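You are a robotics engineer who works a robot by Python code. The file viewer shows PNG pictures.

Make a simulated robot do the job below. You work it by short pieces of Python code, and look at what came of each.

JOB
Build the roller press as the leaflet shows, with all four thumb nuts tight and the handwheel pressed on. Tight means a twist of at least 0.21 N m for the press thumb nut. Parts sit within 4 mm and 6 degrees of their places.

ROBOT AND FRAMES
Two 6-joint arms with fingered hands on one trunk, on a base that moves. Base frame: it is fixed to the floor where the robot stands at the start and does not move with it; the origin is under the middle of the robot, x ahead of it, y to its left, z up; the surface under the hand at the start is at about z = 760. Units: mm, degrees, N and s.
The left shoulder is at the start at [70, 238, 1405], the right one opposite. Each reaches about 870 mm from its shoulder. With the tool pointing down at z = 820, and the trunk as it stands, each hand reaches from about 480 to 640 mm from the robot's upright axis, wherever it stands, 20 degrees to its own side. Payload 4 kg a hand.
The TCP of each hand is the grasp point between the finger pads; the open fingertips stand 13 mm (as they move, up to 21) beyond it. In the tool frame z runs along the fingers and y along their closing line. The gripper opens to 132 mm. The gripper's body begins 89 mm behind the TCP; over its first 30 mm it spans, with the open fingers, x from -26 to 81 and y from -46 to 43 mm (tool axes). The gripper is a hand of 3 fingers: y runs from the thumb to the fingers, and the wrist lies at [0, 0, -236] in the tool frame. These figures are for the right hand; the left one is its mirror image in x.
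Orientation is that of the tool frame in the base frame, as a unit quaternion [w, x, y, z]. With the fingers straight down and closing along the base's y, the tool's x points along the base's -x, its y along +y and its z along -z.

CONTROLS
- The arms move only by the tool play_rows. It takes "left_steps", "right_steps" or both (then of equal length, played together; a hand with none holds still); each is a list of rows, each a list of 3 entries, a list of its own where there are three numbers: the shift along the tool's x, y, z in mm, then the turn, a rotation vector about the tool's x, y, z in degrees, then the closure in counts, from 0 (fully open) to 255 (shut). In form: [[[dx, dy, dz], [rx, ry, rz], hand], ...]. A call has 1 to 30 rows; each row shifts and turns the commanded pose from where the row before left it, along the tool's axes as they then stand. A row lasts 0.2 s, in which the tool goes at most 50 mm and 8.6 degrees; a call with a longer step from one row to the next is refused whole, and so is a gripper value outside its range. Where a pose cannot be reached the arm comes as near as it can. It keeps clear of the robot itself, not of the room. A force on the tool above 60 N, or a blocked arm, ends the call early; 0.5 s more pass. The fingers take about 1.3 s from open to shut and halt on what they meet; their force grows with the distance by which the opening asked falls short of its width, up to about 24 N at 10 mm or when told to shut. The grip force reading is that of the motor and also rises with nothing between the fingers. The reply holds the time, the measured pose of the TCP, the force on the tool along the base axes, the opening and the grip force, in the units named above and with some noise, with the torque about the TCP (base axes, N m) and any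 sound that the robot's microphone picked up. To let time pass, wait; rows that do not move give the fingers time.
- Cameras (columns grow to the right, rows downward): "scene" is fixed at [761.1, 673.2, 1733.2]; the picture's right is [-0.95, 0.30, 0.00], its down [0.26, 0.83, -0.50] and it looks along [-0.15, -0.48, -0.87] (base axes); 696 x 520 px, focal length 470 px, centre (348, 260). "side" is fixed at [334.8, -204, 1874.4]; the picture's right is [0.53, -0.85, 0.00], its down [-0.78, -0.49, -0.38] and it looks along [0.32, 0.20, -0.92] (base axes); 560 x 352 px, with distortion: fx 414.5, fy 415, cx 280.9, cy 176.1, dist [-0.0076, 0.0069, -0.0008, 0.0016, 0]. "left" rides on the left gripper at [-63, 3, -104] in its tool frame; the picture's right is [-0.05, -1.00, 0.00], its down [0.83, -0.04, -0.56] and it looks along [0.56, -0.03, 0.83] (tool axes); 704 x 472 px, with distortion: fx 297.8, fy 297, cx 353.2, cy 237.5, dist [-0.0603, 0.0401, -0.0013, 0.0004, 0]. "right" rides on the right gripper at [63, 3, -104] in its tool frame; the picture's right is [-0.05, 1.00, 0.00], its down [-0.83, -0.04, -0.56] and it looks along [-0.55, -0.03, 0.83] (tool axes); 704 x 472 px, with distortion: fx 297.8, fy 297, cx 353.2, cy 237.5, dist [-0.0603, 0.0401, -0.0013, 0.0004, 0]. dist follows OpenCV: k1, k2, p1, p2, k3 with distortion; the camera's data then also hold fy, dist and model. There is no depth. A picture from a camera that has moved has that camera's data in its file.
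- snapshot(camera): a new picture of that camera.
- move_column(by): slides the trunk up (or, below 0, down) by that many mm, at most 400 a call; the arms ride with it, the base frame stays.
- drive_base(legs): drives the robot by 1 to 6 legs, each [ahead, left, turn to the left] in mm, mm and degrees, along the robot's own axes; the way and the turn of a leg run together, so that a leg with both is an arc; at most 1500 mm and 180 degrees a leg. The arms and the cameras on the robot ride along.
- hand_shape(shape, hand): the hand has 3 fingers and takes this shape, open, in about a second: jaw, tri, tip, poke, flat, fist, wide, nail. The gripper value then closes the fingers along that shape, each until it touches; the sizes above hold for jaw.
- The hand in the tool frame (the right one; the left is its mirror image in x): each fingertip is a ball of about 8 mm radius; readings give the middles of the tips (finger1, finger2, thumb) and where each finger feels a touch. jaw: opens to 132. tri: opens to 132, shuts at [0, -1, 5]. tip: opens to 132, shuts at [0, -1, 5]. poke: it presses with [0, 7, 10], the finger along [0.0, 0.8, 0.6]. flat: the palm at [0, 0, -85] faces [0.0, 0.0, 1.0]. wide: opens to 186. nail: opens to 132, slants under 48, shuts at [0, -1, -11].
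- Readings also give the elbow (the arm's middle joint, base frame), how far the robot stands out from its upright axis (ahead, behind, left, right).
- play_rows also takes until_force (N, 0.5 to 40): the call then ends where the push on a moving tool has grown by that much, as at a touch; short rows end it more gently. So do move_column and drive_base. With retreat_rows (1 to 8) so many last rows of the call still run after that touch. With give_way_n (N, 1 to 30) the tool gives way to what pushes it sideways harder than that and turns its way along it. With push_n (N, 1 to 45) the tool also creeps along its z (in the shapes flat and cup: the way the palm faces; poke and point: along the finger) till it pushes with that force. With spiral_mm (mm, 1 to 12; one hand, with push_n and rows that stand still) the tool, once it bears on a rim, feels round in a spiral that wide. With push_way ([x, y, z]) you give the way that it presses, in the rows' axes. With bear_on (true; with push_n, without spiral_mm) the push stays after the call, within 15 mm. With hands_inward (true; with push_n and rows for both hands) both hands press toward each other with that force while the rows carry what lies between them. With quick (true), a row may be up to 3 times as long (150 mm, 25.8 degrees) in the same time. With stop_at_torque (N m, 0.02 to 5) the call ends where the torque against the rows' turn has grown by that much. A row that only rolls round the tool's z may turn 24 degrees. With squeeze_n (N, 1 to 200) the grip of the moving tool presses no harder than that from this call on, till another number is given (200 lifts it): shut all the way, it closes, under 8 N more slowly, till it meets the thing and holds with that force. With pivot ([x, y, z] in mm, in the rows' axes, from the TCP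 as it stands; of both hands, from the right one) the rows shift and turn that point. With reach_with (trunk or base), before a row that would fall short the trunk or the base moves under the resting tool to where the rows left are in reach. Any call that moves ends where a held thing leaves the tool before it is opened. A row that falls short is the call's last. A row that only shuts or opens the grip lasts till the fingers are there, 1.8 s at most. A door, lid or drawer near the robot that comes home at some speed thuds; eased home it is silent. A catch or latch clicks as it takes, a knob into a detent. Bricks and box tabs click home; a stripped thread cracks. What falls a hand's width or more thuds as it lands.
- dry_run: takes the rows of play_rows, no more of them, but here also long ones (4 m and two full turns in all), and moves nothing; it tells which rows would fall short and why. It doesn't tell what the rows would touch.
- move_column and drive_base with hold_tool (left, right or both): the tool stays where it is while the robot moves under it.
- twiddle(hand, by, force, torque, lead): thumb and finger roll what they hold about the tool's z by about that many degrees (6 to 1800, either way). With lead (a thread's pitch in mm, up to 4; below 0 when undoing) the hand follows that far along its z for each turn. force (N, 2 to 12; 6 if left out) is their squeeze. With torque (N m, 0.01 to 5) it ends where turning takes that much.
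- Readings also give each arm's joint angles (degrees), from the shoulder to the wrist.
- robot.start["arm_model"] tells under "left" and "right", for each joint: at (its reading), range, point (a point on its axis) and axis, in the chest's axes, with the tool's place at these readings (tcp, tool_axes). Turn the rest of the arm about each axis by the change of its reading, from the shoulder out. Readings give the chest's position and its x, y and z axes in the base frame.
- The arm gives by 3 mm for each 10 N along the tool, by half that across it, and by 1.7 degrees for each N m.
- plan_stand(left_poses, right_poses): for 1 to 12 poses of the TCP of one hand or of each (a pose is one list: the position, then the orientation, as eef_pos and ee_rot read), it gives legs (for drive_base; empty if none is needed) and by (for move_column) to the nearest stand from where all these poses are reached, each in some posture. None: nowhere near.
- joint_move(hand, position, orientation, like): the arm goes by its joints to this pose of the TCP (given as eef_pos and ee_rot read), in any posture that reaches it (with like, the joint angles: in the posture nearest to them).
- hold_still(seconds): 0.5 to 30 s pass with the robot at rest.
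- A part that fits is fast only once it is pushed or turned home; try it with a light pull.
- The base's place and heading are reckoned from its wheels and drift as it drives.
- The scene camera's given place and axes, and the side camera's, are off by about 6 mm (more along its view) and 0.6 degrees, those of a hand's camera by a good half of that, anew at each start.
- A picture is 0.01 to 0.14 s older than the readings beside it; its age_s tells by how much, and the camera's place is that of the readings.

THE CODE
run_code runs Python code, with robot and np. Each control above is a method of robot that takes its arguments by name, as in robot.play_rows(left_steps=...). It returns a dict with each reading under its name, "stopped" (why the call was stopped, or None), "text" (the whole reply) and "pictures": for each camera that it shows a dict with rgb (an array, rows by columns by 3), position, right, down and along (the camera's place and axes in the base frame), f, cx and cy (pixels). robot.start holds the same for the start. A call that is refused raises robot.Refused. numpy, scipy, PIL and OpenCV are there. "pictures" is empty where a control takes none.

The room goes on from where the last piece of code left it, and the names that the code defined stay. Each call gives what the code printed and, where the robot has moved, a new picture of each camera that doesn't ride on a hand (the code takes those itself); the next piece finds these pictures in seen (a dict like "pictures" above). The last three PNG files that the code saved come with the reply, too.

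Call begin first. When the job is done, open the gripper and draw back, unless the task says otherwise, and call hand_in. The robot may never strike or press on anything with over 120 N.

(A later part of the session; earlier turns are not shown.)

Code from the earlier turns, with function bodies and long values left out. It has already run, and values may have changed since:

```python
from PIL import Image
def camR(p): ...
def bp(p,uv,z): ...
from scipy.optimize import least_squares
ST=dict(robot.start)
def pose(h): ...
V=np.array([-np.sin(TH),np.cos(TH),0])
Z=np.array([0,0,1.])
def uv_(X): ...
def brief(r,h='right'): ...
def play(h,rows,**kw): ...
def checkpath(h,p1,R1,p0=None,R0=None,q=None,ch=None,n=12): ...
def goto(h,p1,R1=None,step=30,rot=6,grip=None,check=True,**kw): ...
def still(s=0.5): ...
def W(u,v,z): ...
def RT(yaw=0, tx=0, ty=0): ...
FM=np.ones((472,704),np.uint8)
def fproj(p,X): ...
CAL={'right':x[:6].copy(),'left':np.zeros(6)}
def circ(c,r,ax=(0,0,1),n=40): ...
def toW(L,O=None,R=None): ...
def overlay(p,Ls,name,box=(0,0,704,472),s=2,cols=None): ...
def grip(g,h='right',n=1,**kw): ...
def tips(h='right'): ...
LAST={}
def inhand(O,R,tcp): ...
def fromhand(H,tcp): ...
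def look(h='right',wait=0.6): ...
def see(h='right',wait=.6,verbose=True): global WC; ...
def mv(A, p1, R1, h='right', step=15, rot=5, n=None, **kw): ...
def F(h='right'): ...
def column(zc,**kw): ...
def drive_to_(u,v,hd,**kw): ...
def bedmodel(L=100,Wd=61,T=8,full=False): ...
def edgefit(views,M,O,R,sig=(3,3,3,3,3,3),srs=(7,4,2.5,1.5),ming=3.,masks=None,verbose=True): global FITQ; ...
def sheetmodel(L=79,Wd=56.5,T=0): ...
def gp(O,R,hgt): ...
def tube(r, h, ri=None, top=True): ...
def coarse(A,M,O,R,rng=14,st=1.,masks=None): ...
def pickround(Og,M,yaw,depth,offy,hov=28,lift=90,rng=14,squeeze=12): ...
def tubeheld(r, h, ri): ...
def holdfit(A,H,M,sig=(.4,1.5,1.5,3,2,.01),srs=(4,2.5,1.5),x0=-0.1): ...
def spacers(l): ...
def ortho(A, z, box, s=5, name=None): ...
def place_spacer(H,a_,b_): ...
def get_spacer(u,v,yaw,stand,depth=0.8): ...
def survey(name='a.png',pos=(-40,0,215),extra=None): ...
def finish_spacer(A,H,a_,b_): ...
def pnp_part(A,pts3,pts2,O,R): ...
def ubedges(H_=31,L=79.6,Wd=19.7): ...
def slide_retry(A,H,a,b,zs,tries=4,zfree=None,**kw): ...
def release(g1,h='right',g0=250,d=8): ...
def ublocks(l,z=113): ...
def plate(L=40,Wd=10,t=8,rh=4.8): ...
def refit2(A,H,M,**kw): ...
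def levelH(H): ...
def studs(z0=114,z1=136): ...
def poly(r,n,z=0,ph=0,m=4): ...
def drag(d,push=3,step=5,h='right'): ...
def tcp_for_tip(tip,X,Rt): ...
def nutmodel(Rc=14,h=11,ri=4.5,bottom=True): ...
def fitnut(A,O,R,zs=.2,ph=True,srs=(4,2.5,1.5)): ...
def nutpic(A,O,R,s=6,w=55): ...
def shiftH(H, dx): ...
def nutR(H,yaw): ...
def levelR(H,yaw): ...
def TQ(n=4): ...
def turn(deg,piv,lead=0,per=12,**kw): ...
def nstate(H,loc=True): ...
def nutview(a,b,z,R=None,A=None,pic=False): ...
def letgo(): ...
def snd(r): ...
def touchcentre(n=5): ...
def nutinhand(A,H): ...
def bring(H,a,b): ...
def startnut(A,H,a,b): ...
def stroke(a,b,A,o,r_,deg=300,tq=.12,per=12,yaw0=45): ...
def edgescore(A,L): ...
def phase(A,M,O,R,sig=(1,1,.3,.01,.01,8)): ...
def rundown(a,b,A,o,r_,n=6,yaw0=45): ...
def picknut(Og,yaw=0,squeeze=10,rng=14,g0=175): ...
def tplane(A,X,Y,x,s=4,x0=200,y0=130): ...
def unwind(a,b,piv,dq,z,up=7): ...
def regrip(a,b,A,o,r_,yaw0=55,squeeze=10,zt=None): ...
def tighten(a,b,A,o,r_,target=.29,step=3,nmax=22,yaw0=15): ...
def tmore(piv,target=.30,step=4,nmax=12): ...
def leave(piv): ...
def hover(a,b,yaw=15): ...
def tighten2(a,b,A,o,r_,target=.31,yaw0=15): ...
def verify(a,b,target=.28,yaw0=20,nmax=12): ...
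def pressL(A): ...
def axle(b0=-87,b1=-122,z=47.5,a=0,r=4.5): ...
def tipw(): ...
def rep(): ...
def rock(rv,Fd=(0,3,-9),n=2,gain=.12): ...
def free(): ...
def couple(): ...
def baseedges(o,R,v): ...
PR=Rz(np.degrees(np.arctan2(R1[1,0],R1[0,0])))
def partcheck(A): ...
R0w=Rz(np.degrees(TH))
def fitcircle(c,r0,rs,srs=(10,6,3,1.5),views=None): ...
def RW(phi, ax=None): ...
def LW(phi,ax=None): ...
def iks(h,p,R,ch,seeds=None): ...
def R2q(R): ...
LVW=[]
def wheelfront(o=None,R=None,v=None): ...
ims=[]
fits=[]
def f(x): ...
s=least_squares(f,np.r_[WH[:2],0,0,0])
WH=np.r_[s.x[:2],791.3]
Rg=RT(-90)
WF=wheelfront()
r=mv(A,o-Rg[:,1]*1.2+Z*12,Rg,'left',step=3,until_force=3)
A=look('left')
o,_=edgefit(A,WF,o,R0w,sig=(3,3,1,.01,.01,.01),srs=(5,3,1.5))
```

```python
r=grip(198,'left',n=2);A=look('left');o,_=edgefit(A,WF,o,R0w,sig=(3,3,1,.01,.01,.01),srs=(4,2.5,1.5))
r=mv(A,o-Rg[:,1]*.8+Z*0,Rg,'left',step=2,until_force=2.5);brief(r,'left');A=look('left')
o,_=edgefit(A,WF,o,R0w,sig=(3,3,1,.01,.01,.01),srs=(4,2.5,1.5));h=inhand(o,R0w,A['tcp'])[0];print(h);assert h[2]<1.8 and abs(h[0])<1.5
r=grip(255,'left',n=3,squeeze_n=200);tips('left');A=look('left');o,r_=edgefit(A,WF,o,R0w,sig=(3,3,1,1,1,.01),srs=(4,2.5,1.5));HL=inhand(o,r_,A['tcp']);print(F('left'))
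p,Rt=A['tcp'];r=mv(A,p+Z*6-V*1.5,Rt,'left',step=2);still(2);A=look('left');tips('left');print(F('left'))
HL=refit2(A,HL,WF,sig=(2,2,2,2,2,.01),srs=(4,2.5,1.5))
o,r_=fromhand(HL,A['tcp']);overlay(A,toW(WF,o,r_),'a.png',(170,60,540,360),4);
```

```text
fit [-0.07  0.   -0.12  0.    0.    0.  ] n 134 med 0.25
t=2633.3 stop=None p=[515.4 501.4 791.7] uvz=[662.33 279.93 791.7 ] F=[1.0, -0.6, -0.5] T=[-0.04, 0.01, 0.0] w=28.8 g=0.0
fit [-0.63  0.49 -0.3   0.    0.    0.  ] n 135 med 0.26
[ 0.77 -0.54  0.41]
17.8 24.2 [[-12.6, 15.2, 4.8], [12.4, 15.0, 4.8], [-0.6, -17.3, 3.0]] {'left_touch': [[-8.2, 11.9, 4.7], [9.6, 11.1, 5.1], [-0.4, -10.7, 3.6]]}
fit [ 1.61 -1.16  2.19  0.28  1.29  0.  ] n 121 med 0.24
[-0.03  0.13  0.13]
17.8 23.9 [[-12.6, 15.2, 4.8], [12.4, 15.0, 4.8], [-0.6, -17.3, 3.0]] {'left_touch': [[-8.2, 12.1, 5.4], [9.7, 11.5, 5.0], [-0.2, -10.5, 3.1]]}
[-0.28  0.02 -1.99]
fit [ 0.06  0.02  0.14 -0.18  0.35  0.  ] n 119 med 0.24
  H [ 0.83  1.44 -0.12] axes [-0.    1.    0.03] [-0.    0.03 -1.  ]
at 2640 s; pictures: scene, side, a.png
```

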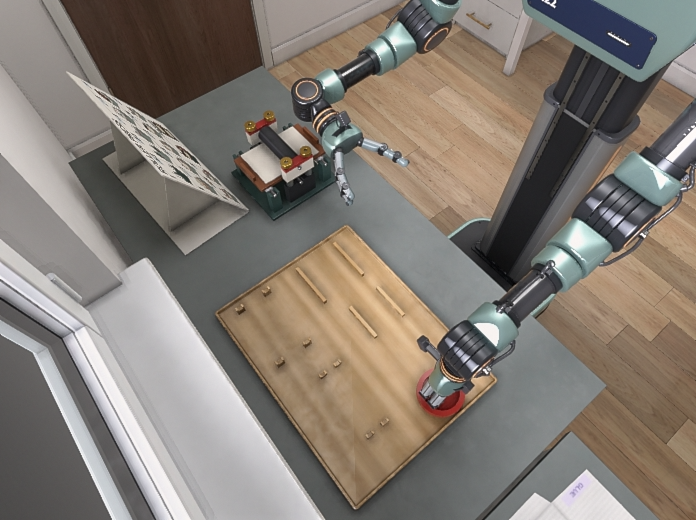

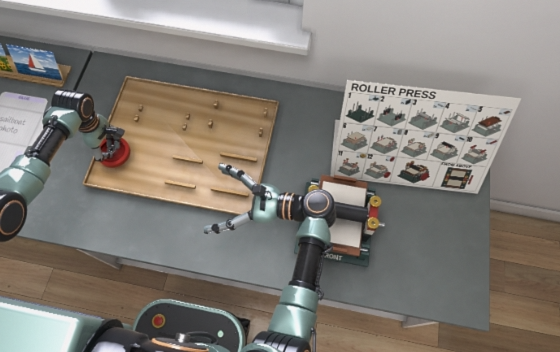

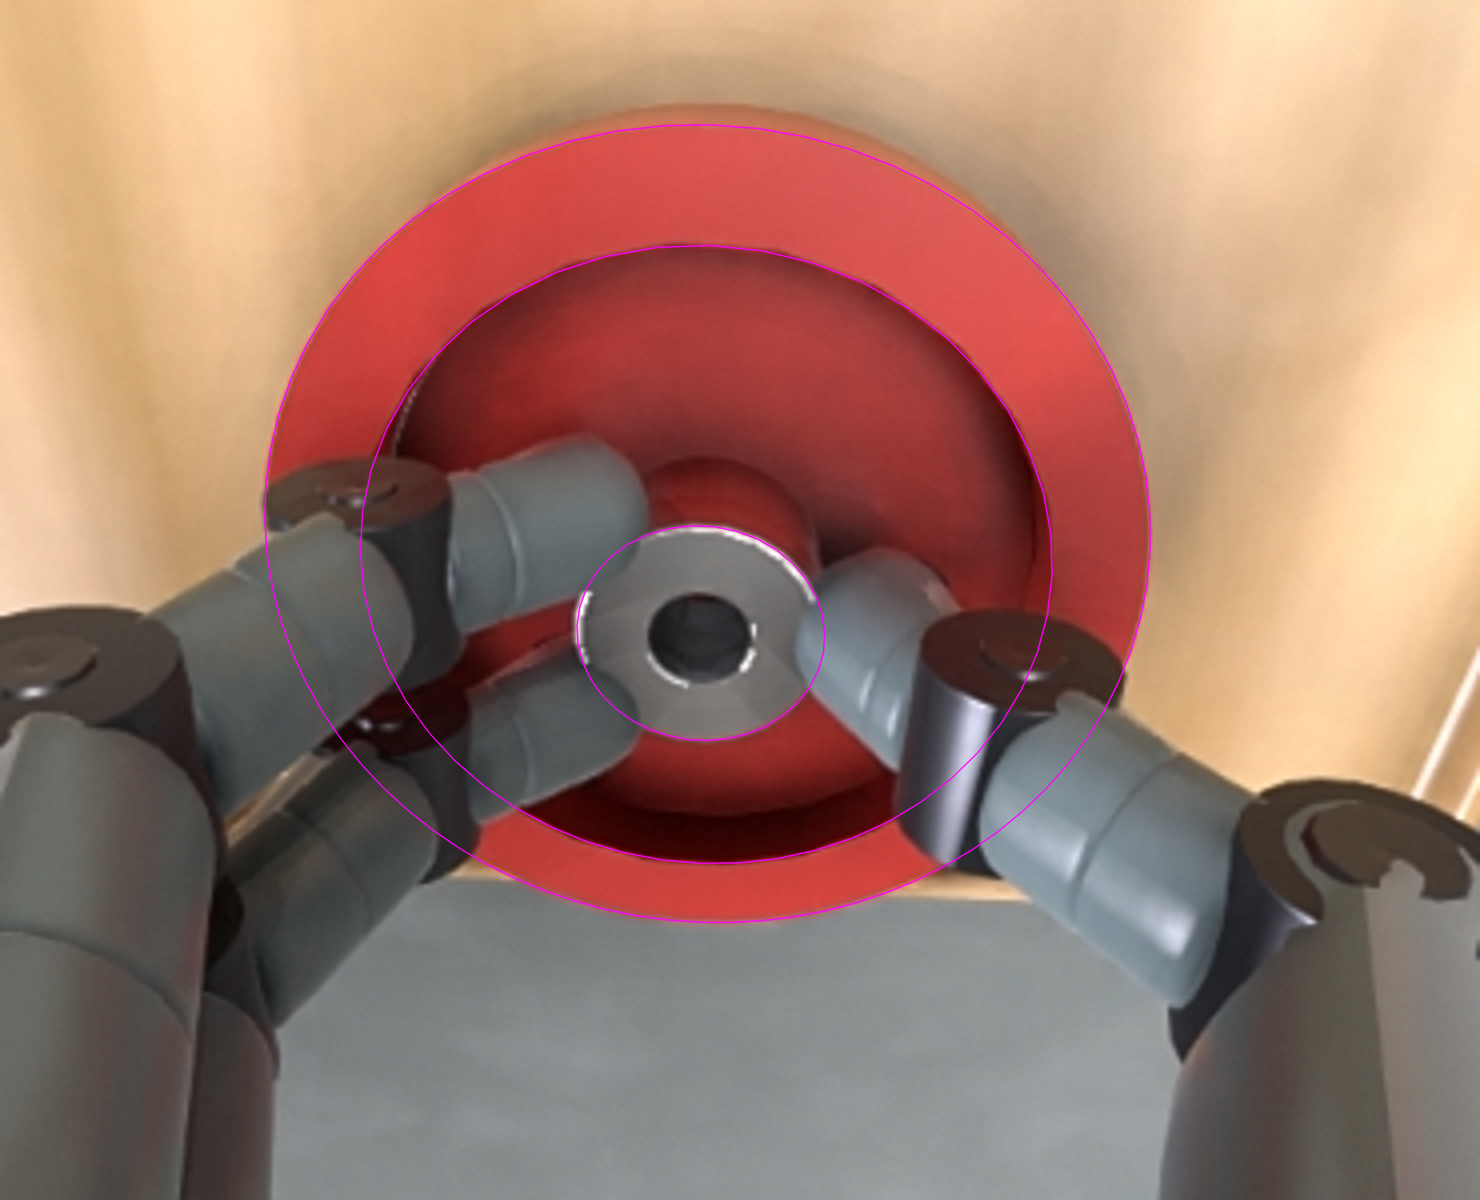

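```python
p,Rt=pose('left');r=goto('left',p+Z*40-V*10,Rt,step=8,until_force=5);assert not r['stopped']
r=goto('left',W(600,170,870),LW(45,-V),step=12,rot=4);assert not r['stopped'];A=look('left');HL=refit2(A,HL,WF,sig=(2,2,2,3,3,.01),srs=(4,2.5,1.5))
r=goto('left',W(550,110,940),LW(0,-V),step=12,rot=4);assert not r['stopped'];still(2);A=look('left');HL=refit2(A,HL,WF,sig=(2,2,2,3,3,.01),srs=(4,2.5,1.5));tips('left');print(F('left'),ST['left_joint angles'])
o,r_=fromhand(HL,A['tcp']);overlay(A,toW(WF,o,r_),'a.png');print(uv_(o),r_[:,2]@V)
```

```text
fit [-0.54 -0.23  0.08  2.21 -1.49 -0.  ] n 122 med 0.3
  H [ 0.59  0.9  -0.22] axes [-0.  1.  0.] [-0.04  0.   -1.  ]
fit [-0.09  0.02 -0.02  0.82 -0.05  0.  ] n 120 med 0.27
  H [ 0.61  0.81 -0.21] axes [-0.  1.  0.] [-0.05  0.   -1.  ]
18.5 24.3 [[-12.6, 15.2, 4.8], [11.8, 14.6, 4.2], [-0.6, -17.3, 3.0]] {'left_touch': [[-7.1, 11.3, 3.6], [9.3, 9.4, 4.5], [-0.8, -12.1, 2.5]]}
[-0.11  0.2  -2.08] [14.5, 7.2, 0.0, 52.6, 95.5, -94.4, -23.2]
[550.72 109.43 938.29] 0.9983261783209582
at 2651 s; pictures: scene, side, a.png
```

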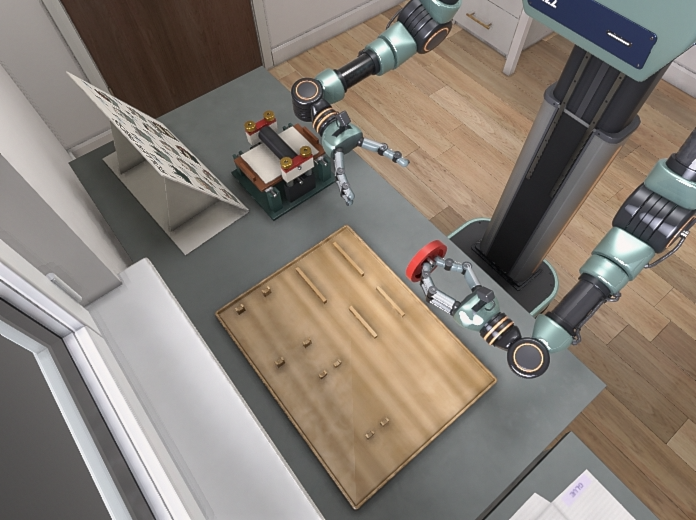

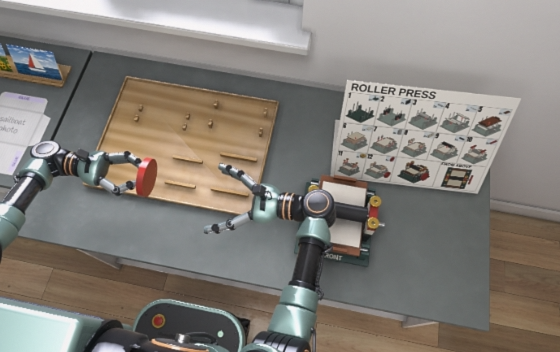

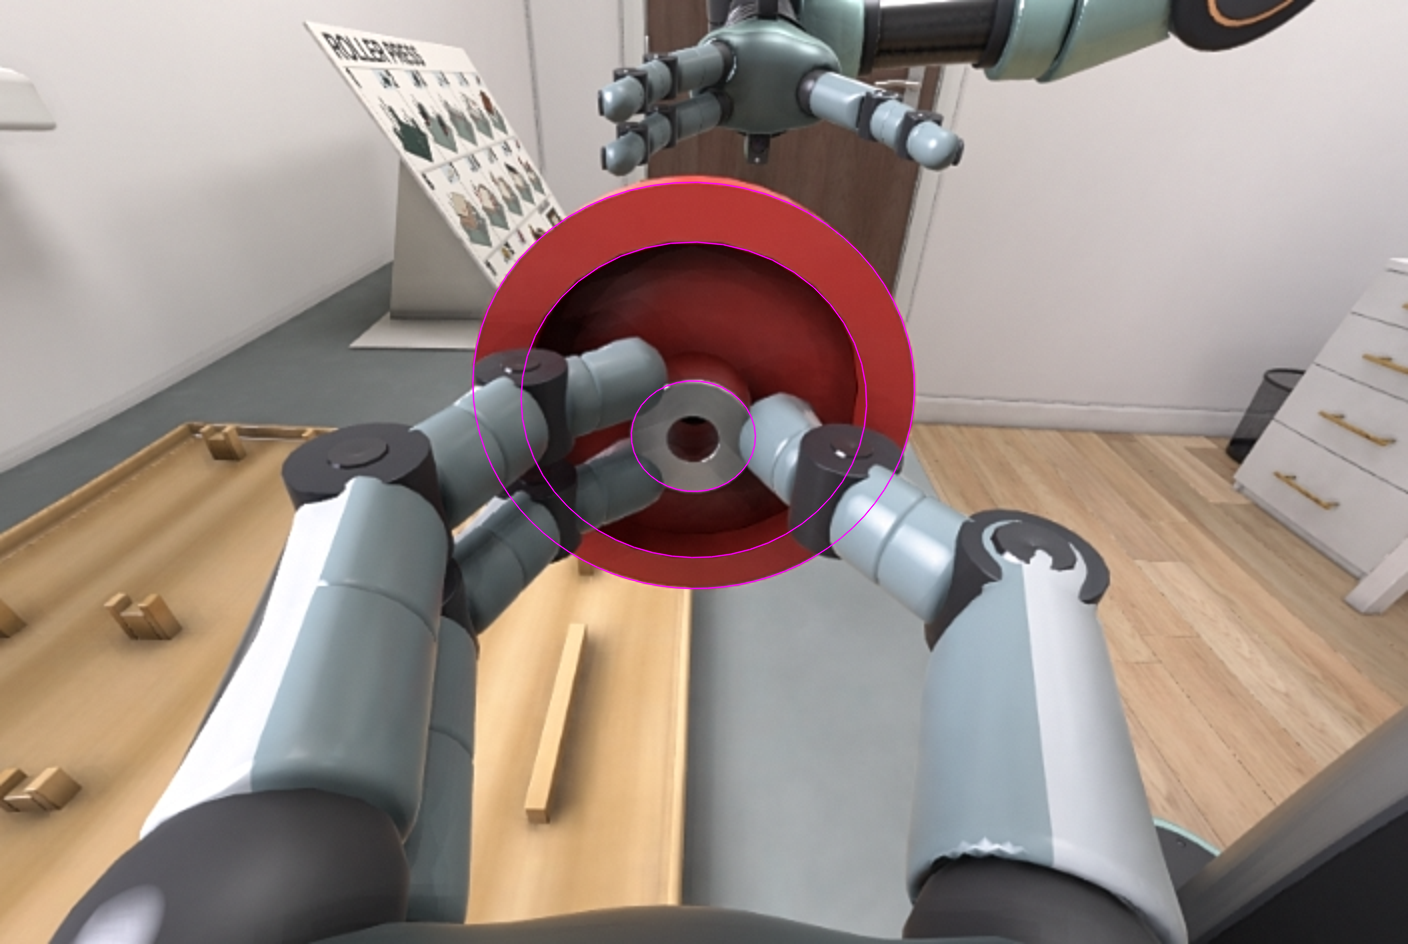

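```python
OW,RWH=fromhand(HL,A['tcp'])
def wheelback(o,R,v):
    c=R.T@(v['position']-o);L=[circ((0,0,-24),48,n=96)];d=np.hypot(c[0],c[1])
    if d>56:
        a=np.arctan2(c[1],c[0]);b=np.arccos(48/d)*.75;t=np.linspace(a-b,a+b,24);L.append(np.c_[48*np.cos(t),48*np.sin(t),np.full(24,-8)])
    return L
PHI=12
def gripframe(o,R,phi=PHI,back=0):
    ax=R[:,2];y=np.cross(ax,Z);y/=np.linalg.norm(y);up=np.cross(y,ax)
    z=ax*np.cos(np.radians(phi))-up*np.sin(np.radians(phi));x=np.cross(y,z);Rt=np.c_[x,y,z]
    return o+ax*(-16-back)-z*4.7-y*.6,Rt
p,Rt=gripframe(OW,RWH,back=70);print(uv_(p),checkpath('right',p,Rt))
r=goto('right',p,Rt,step=15,until_force=6);assert not r['stopped']
B=look();o,r_=edgefit(B,wheelback,OW,RWH,sig=(4,4,4,2,2,.01),srs=(10,6,3,1.5),masks=FM);print(uv_(o),uv_(OW),r_[:,2]@PR,RWH[:,2]@PR)
overlay(B,toW(wheelback(o,r_,B),o,r_),'a.png');
```

```text
[550.19  18.93 934.02] (array([ 11.06,   1.86,   0.  ,  63.56,  83.23, -88.39, -15.29]), 0.0026657800026963717, 23.06324633371233, np.float64(2.2988627167471023))
fit [ 2.38  0.15  0.51 -1.04 -0.19 -0.  ] n 118 med 0.2
[553.1  109.95 938.19] [550.72 109.43 938.29] [0.01 1.   0.04] [0.01 1.   0.06]
at 2658 s; pictures: scene, side, a.png
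```

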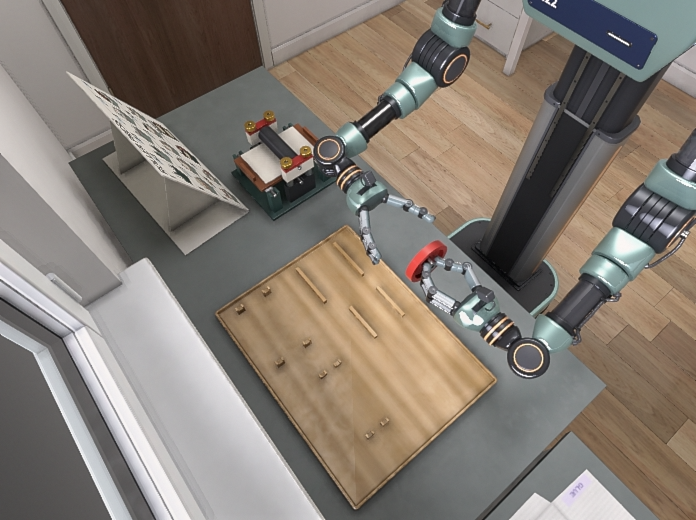

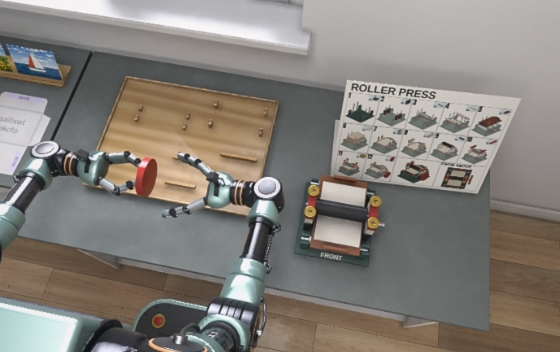

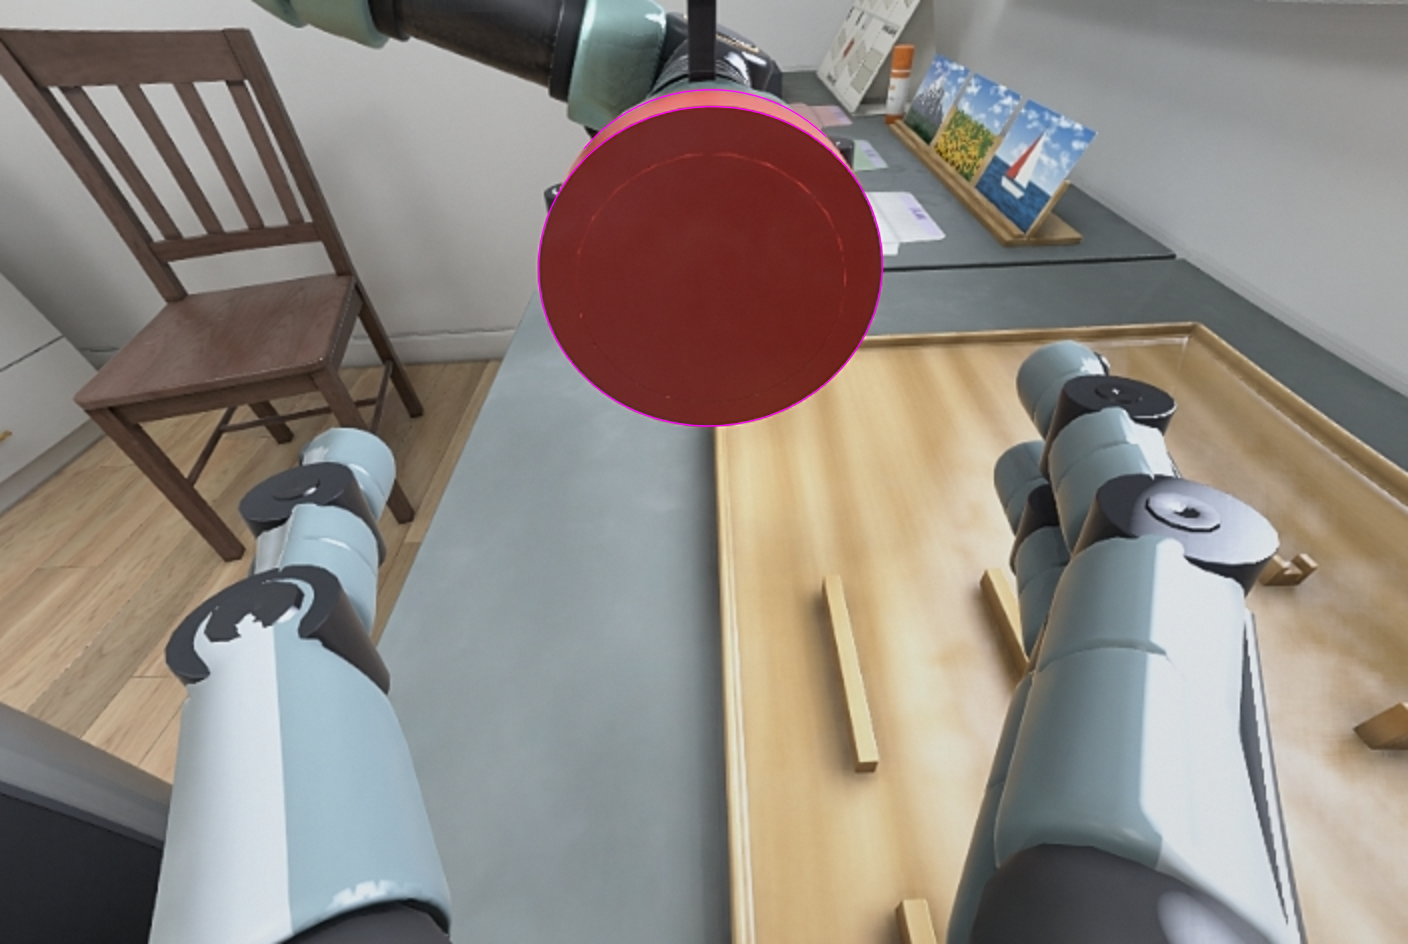

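```python
OW,RWH=o,r_
r=grip(36,n=2)
for back in(25,8,0):
    p,Rt=gripframe(OW,RWH,back=back);r=mv(B,p,Rt,step=5,until_force=3)
    B=look();OW,RWH=edgefit(B,wheelback,OW,RWH,sig=(2,2,2,1,1,.01),srs=(5,3,1.5),masks=None)
    p,Rt=gripframe(OW,RWH);print(back,r['stopped'],B['tcp'][1].T@(p-B['tcp'][0]),F(),F('left'))
    if r['stopped']: break
overlay(B,toW(wheelback(OW,RWH,B),OW,RWH),'a.png');tips()
```

```text
fit [ 0.82  0.02  0.22 -0.21 -0.07 -0.  ] n 121 med 0.23
25 None [ 3.4  -1.18 24.09] [-0.29 -0.11  0.2 ] [ 0.03  0.1  -2.32]
fit [-1.49 -0.36  0.26  0.09 -0.04 -0.  ] n 120 med 0.22
8 None [2.67 0.23 8.37] [-0.34 -0.21  0.07] [ 0.28  0.11 -2.05]
fit [ 1.17 -0.96 -1.64  0.02  0.04  0.  ] n 120 med 0.21
0 None [-0.23 -0.18 -0.44] [ 0.11  0.33 -0.07] [-0.01 -0.04 -2.28]
112.7 0.1 [[11.7, 63.8, 5.4], [-12.3, 65.2, 4.9], [-0.2, -66.1, 3.1]] {'left_touch': [[-6.7, 12.6, 4.4], [8.6, 9.7, 4.0], [-0.5, -12.6, 2.5]]}
at 2666 s; pictures: scene, side, a.png
```

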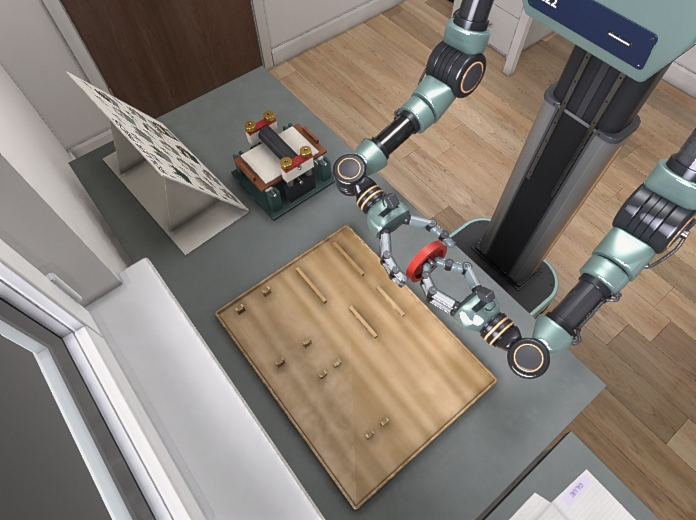

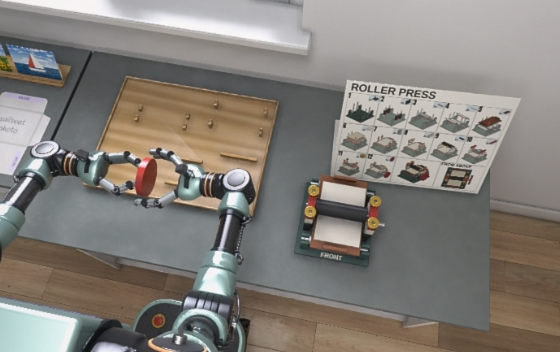

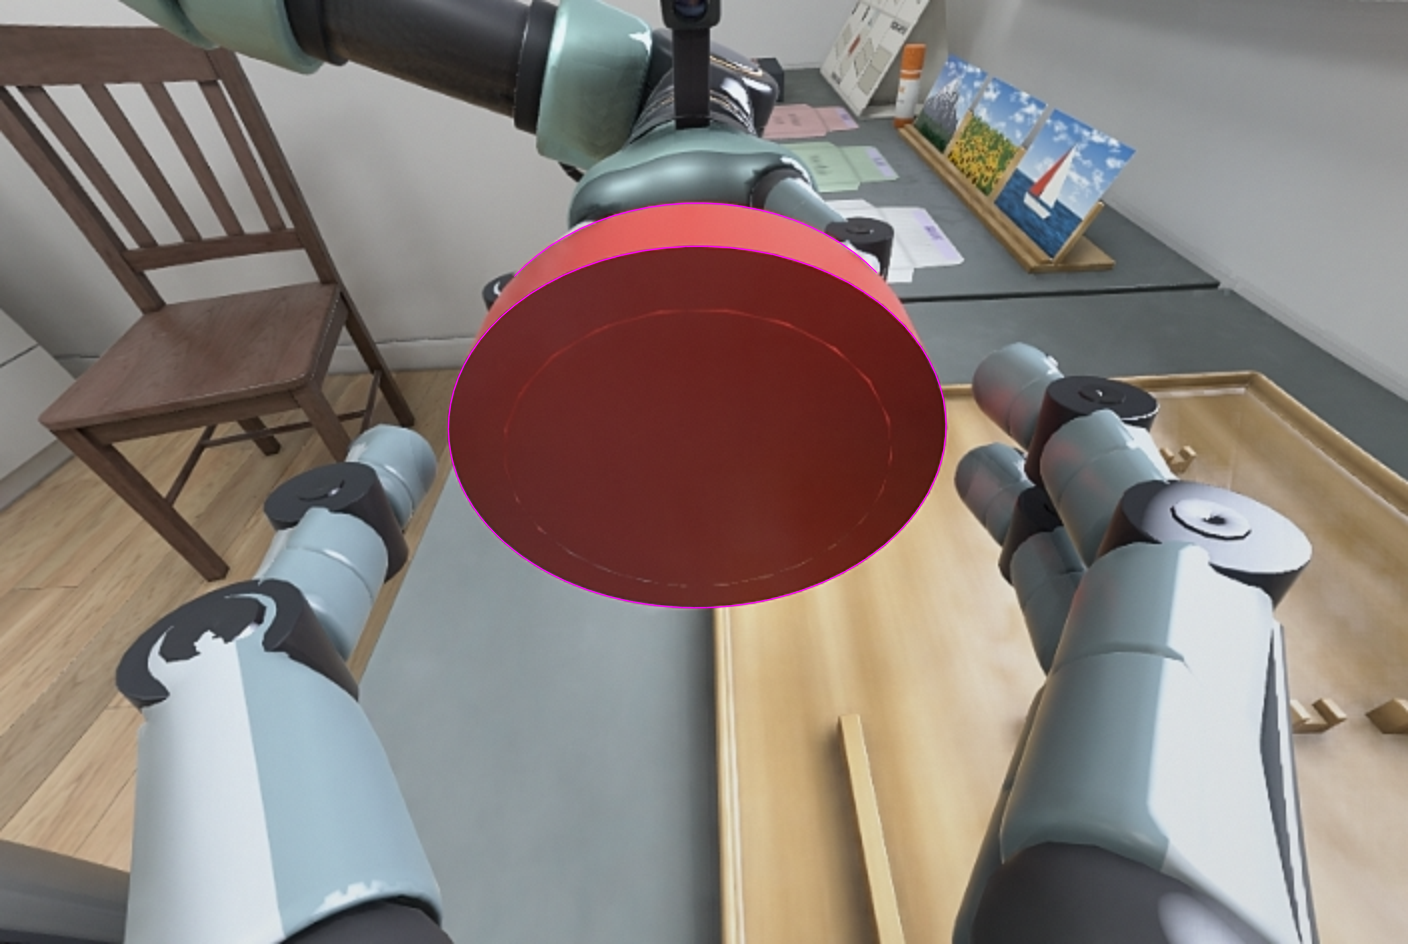

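```python
r=play('right',[[[0,0,0],[0,0,0],g] for g in(46,54,62,68,74,82,95,255,255)],squeeze_n=200);still(1);tips();print(F(),F('left'))
B=look();o,r_=edgefit(B,wheelback,OW,RWH,sig=(2,2,2,2,2,.01),srs=(4,2.5,1.5));H=inhand(o,r_,B['tcp'])
T=np.array(LAST['right_touch'],float);print('contacts in wheel frame',(T-H[0])@H[1])
overlay(B,toW(wheelback(o,r_,B),o,r_),'a.png');
```

```text
81.8 24.4 [[12.5, 49.8, 5.4], [-12.2, 51.1, 5.4], [0.0, -51.1, 3.8]] {'left_touch': [[-6.9, 11.9, 3.9], [9.5, 9.7, 3.6], [-0.7, -11.0, 3.5]], 'right_touch': [[9.5, 44.1, 6.3], [-8.8, 47.4, 5.5], [0.7, -44.6, 2.1]]}
[-0.73  0.75 -0.08] [ 0.73 -0.97 -0.91]
fit [ 0.28 -0.25 -0.27 -0.95 -0.01  0.  ] n 114 med 0.22
contacts in wheel frame [[ 43.84  -8.01 -11.91]
 [ 45.95  10.04 -16.14]
 [-46.14  -1.11 -17.61]]
at 2671 s; pictures: scene, side, a.png
```

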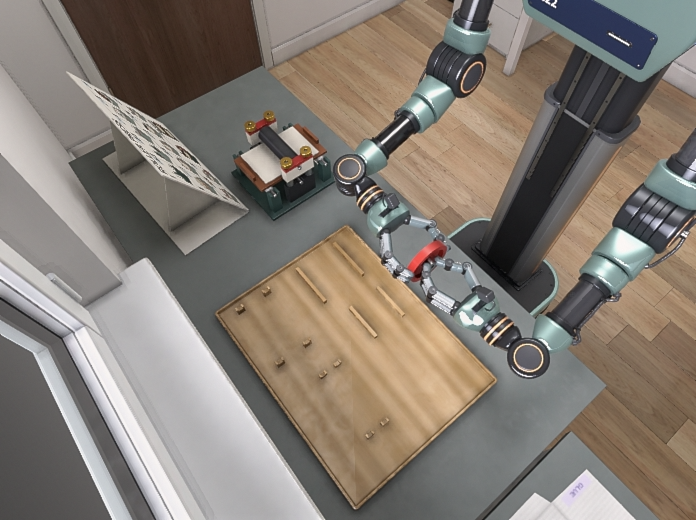

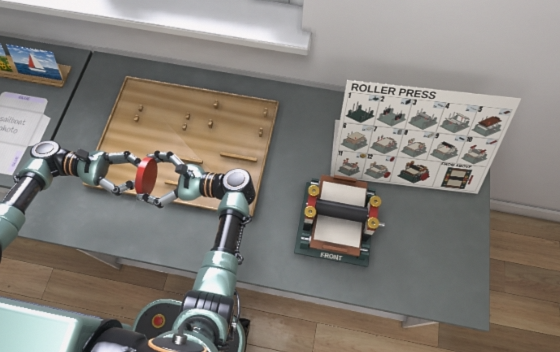

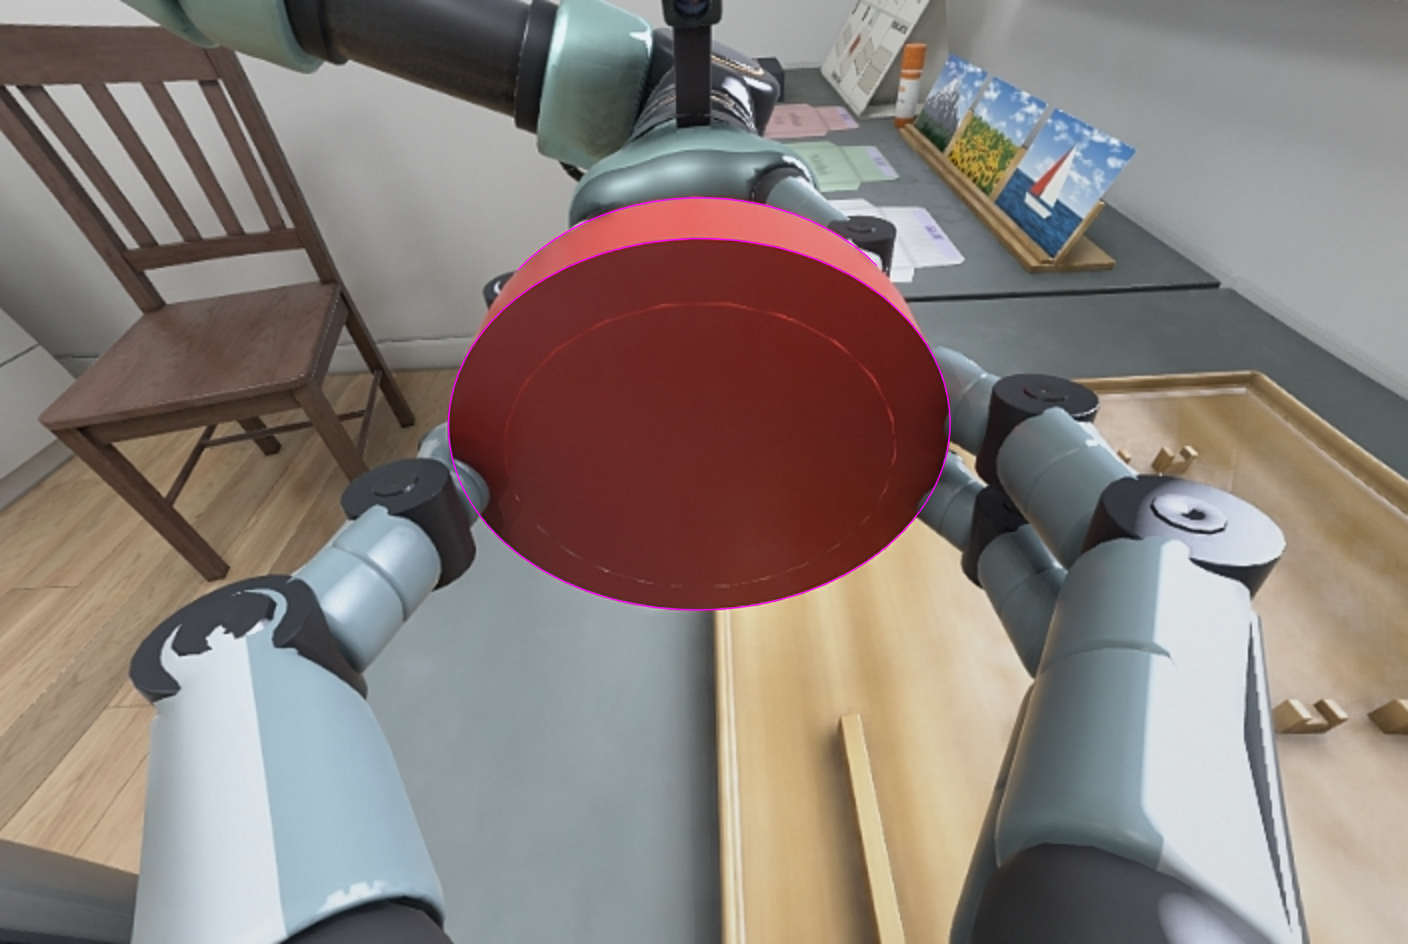

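```python
r=play('left',[[[0,0,0],[0,0,0],g] for g in(240,230,222,214,206,198,198)]);still(2);tips('left');print(F(),F('left'))
B=look();H=refit2(B,H,wheelback,sig=(2,2,2,2,2,.01),srs=(4,2.5,1.5));assert FITQ[1]<.5 and F()[2]<-1.2
r=play('left',[[[0,0,-3],[0,0,0],198]]*8,until_force=3);print(r['stopped']);assert not r['stopped']
r=play('left',[[[0,0,-15],[0,0,0],198]]*4);r=grip(0,'left',n=2)
still(2);B=look();H=refit2(B,H,wheelback,sig=(2,2,2,2,2,.01),srs=(4,2.5,1.5));tips();print(F())
o,r_=fromhand(H,B['tcp']);A=look('left');o2,r2=edgefit(A,WF,o,r_,sig=(4,4,4,3,3,.01),srs=(8,4,2.5,1.5));print(uv_(o),uv_(o2),r_[:,2]@PR,r2[:,2]@PR)
overlay(A,toW(WF,o2,r2),'a.png');
```

```text
29.3 0.0 [[-12.1, 21.6, 5.8], [11.9, 22.2, 4.3], [-0.4, -23.3, 4.3]] {'right_touch': [[10.0, 43.8, 5.4], [-8.5, 46.7, 4.9], [1.3, -44.5, 1.7]]}
[-0.06 -0.2  -0.09] [-0.05 -0.04  0.06]
fit [ 0.11  0.07  0.05  0.1   0.03 -0.  ] n 115 med 0.21
  H [ 3.51  0.96 19.37] axes [ 0.01  1.   -0.  ] [0.19 0.   0.98]
Traceback (most recent call last):
  File "code210", line 2, in <module>
    B=look();H=refit2(B,H,wheelback,sig=(2,2,2,2,2,.01),srs=(4,2.5,1.5));assert FITQ[1]<.5 and F()[2]<-1.2
                                                                                ^^^^^^^^^^^^^^^^^^^^^^^^^^
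AssertionError
at 2677 s; pictures: scene, side
```

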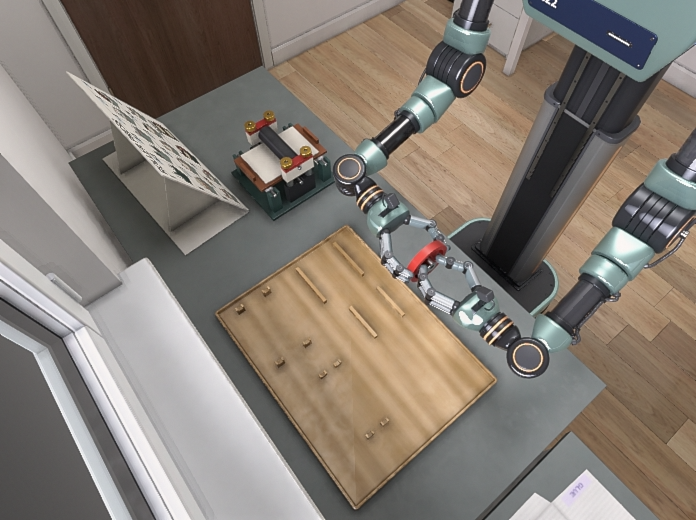

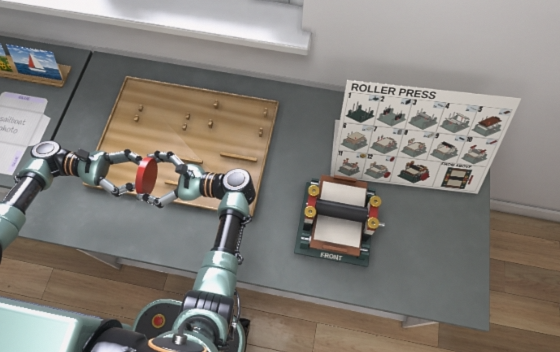

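```python
still(1);print(F(),F('left'),ST['right_ft_torque'],LAST.get('left_touch'),LAST.get('right_touch'))
for i in range(3):
    r=play('left',[[[0,0,-2],[0,0,0],198]]*3,until_force=3);B=look();H=refit2(B,H,wheelback,sig=(2,2,2,2,2,.01),srs=(4,2.5,1.5));print(r['stopped'],F(),F('left'))
    assert not r['stopped'] and FITQ[1]<.5
r=play('left',[[[0,0,-15],[0,0,0],198]]*4);r=grip(0,'left',n=2)
still(2);B=look();H=refit2(B,H,wheelback,sig=(2,2,2,2,2,.01),srs=(4,2.5,1.5));tips();print(F())
o,r_=fromhand(H,B['tcp']);A=look('left');o2,r2=edgefit(A,WF,o,r_,sig=(4,4,4,3,3,.01),srs=(8,4,2.5,1.5));print(uv_(o),uv_(o2),r_[:,2]@PR,r2[:,2]@PR)
overlay(A,toW(WF,o2,r2),'a.png');
```

```text
[-0.11  0.22 -0.13] [ 0.46 -0.08 -0.07] [0.05, 0.02, -0.02] None [[9.8, 43.4, 5.5], [-9.0, 47.5, 5.2], [0.9, -45.3, 1.5]]
fit [ 0.   -0.03 -0.01  0.02  0.01 -0.  ] n 115 med 0.19
  H [ 3.53  0.96 19.35] axes [ 0.01  1.   -0.  ] [0.19 0.   0.98]
None [ 0.04 -0.14  0.21] [-0.11  0.14 -0.33]
fit [-0.   -0.02 -0.01  0.02  0.01  0.  ] n 114 med 0.21
  H [ 3.55  0.96 19.33] axes [ 0.01  1.   -0.  ] [0.19 0.   0.98]
None [-0.02 -0.05  0.53] [ 0.14 -0.1   0.21]
fit [ 0.    0.03  0.02 -0.02 -0.02 -0.  ] n 115 med 0.21
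  H [ 3.53  0.96 19.36] axes [ 0.01  1.   -0.  ] [0.19 0.   0.98]
None [ 0.16 -0.06 -0.16] [-0.08 -0.02  0.  ]
fit [-0.01 -0.01 -0.    0.    0.01  0.  ] n 115 med 0.2
  H [ 3.54  0.95 19.35] axes [ 0.01  1.   -0.  ] [0.19 0.   0.98]
81.7 23.9 [[12.5, 49.8, 5.4], [-12.2, 51.1, 5.4], [0.1, -50.2, 4.2]] {'right_touch': [[9.3, 44.4, 5.8], [-8.2, 46.8, 4.9], [1.2, -45.2, 2.1]]}
[-0.06 -0.32 -0.31]
fit [-1.68  1.12  0.82  0.17 -0.03 -0.  ] n 154 med 0.24
[554.22 108.42 939.54] [552.55 109.27 938.42] [0.01 1.   0.02] [0.01 1.   0.03]
at 2689 s; pictures: scene, side, a.png
```

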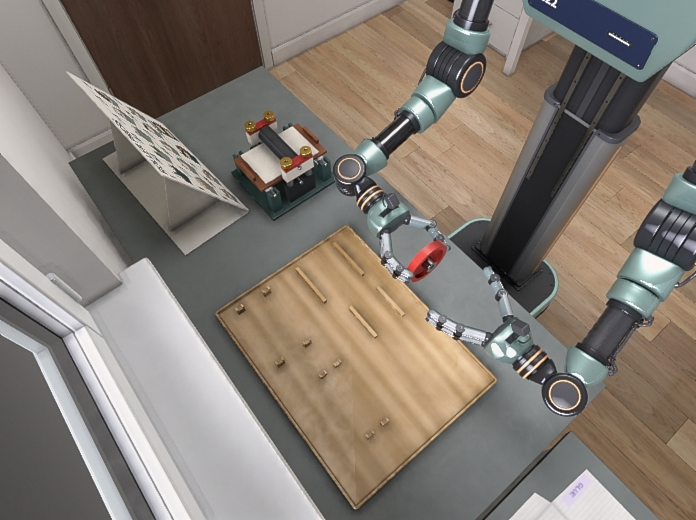

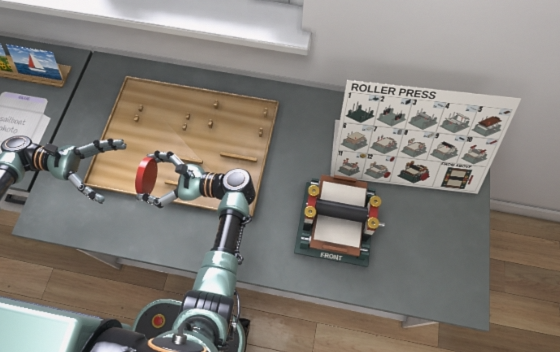

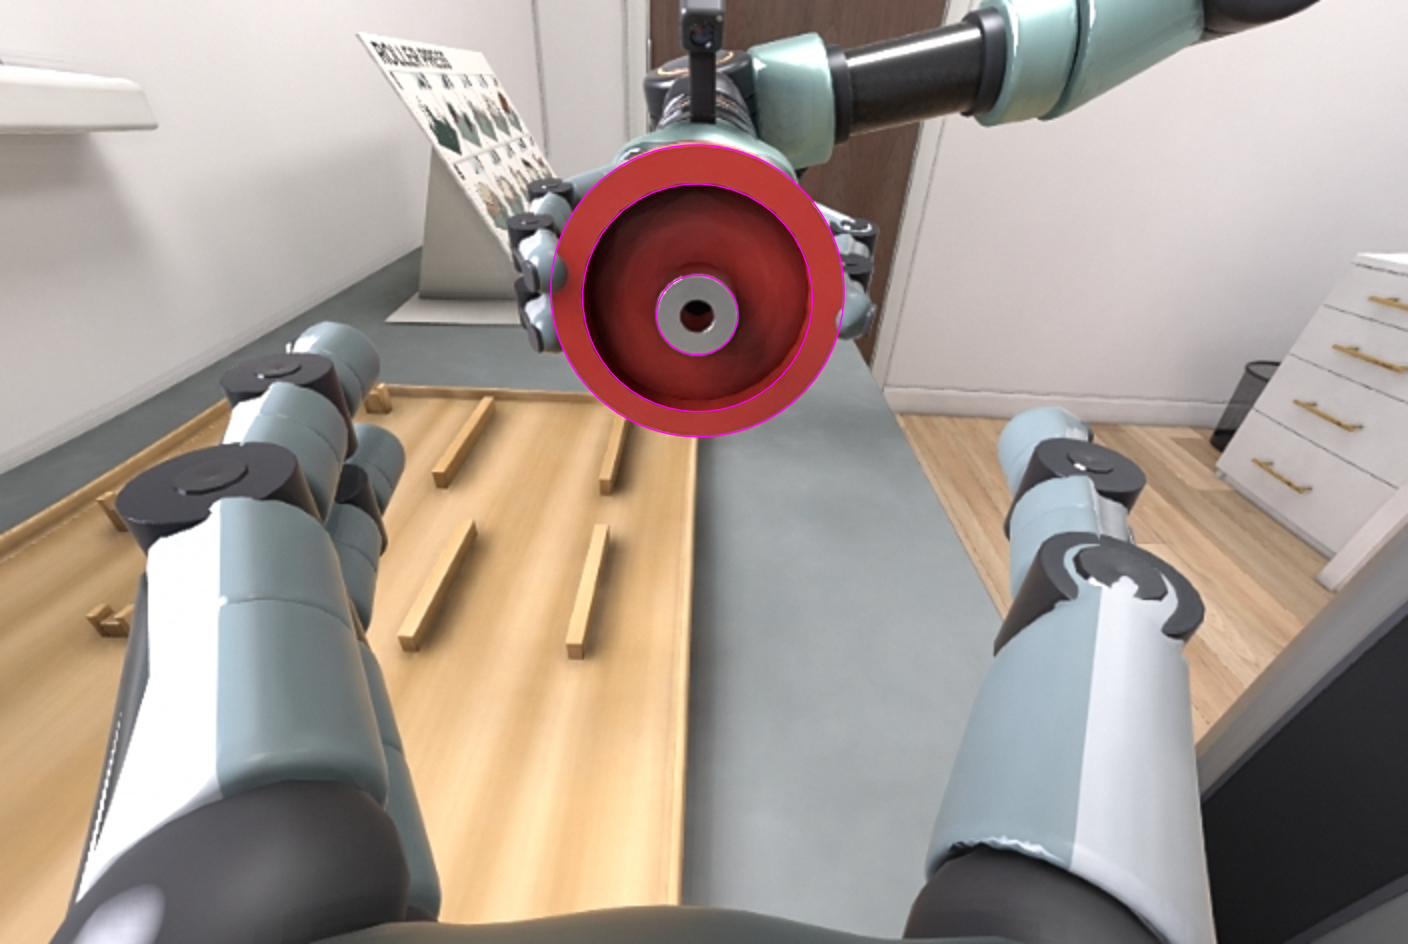

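```python
S=seen['scene']
for q in((510,73),(452,25),(345,45)): print('floor',uv_(bp(S,np.array(q,float),0)))
for q in((267,68),(70,160)): print('table corner',uv_(bp(S,np.array(q,float),763)))
p,Rt=pose('right');r=goto('right',W(540,60,1015),Rt,step=15);r=goto('right',W(540,-200,1015),RW(12,V),step=20);assert not r['stopped']
print(ST['right_joint angles'])
r=goto('left',W(540,280,980),LW(15,-V),step=20)
drive_to_(95,-300,0);brief(LAST);brief(LAST,'left')
B=see();H=refit2(B,H,wheelback,sig=(2,2,2,2,2,.01),srs=(4,2.5,1.5))
o,r_=fromhand(H,B['tcp']);overlay(B,toW(wheelback(o,r_,B),o,r_)+pressL(B),'a.png');
```

```text
floor [-1115.96  -794.32    -0.  ]
floor [-1172.6  -1300.22     0.  ]
floor [ -556.96 -1554.93     0.  ]
table corner [ 367.63 -780.65  763.  ]
table corner [ 995.71 -801.91  763.  ]
[8.8, 32.4, 0.0, 72.4, 108.9, -97.8, -8.4]
base [  99.86 -294.17    0.  ] 0.3 None
t=2698.1 stop=None p=[ 705.5 -305.1 1017.8] uvz=[ 546.48 -540.53 1017.8 ] F=[-0.7, 0.7, -1.6] T=[0.01, 0.05, -0.01] w=81.7 g=24.1
   right_touch [[9.7, 44.1, 6.2], [-9.2, 47.0, 5.1], [1.6, -45.1, 1.6]]
t=2698.1 stop=None p=[530.4 144.9 979.7] uvz=[546.8  -57.67 979.7 ] F=[-0.5, -0.4, 0.8] T=[0.02, 0.0, 0.01] w=132.1 g=0.1
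   right_touch [[9.7, 44.1, 6.2], [-9.2, 47.0, 5.1], [1.6, -45.1, 1.6]]
locate n 27 med 0.05 shift at tcp [ 2.53 -1.19  0.08] rot [ 0.03 -0.02  0.14]
fit [ 0.05  0.07  0.01 -0.19 -0.05  0.  ] n 110 med 0.22
  H [ 3.47  1.   19.37] axes [ 0.01  1.   -0.  ] [ 0.19 -0.    0.98]
at 2699 s; pictures: scene, side, a.png
```

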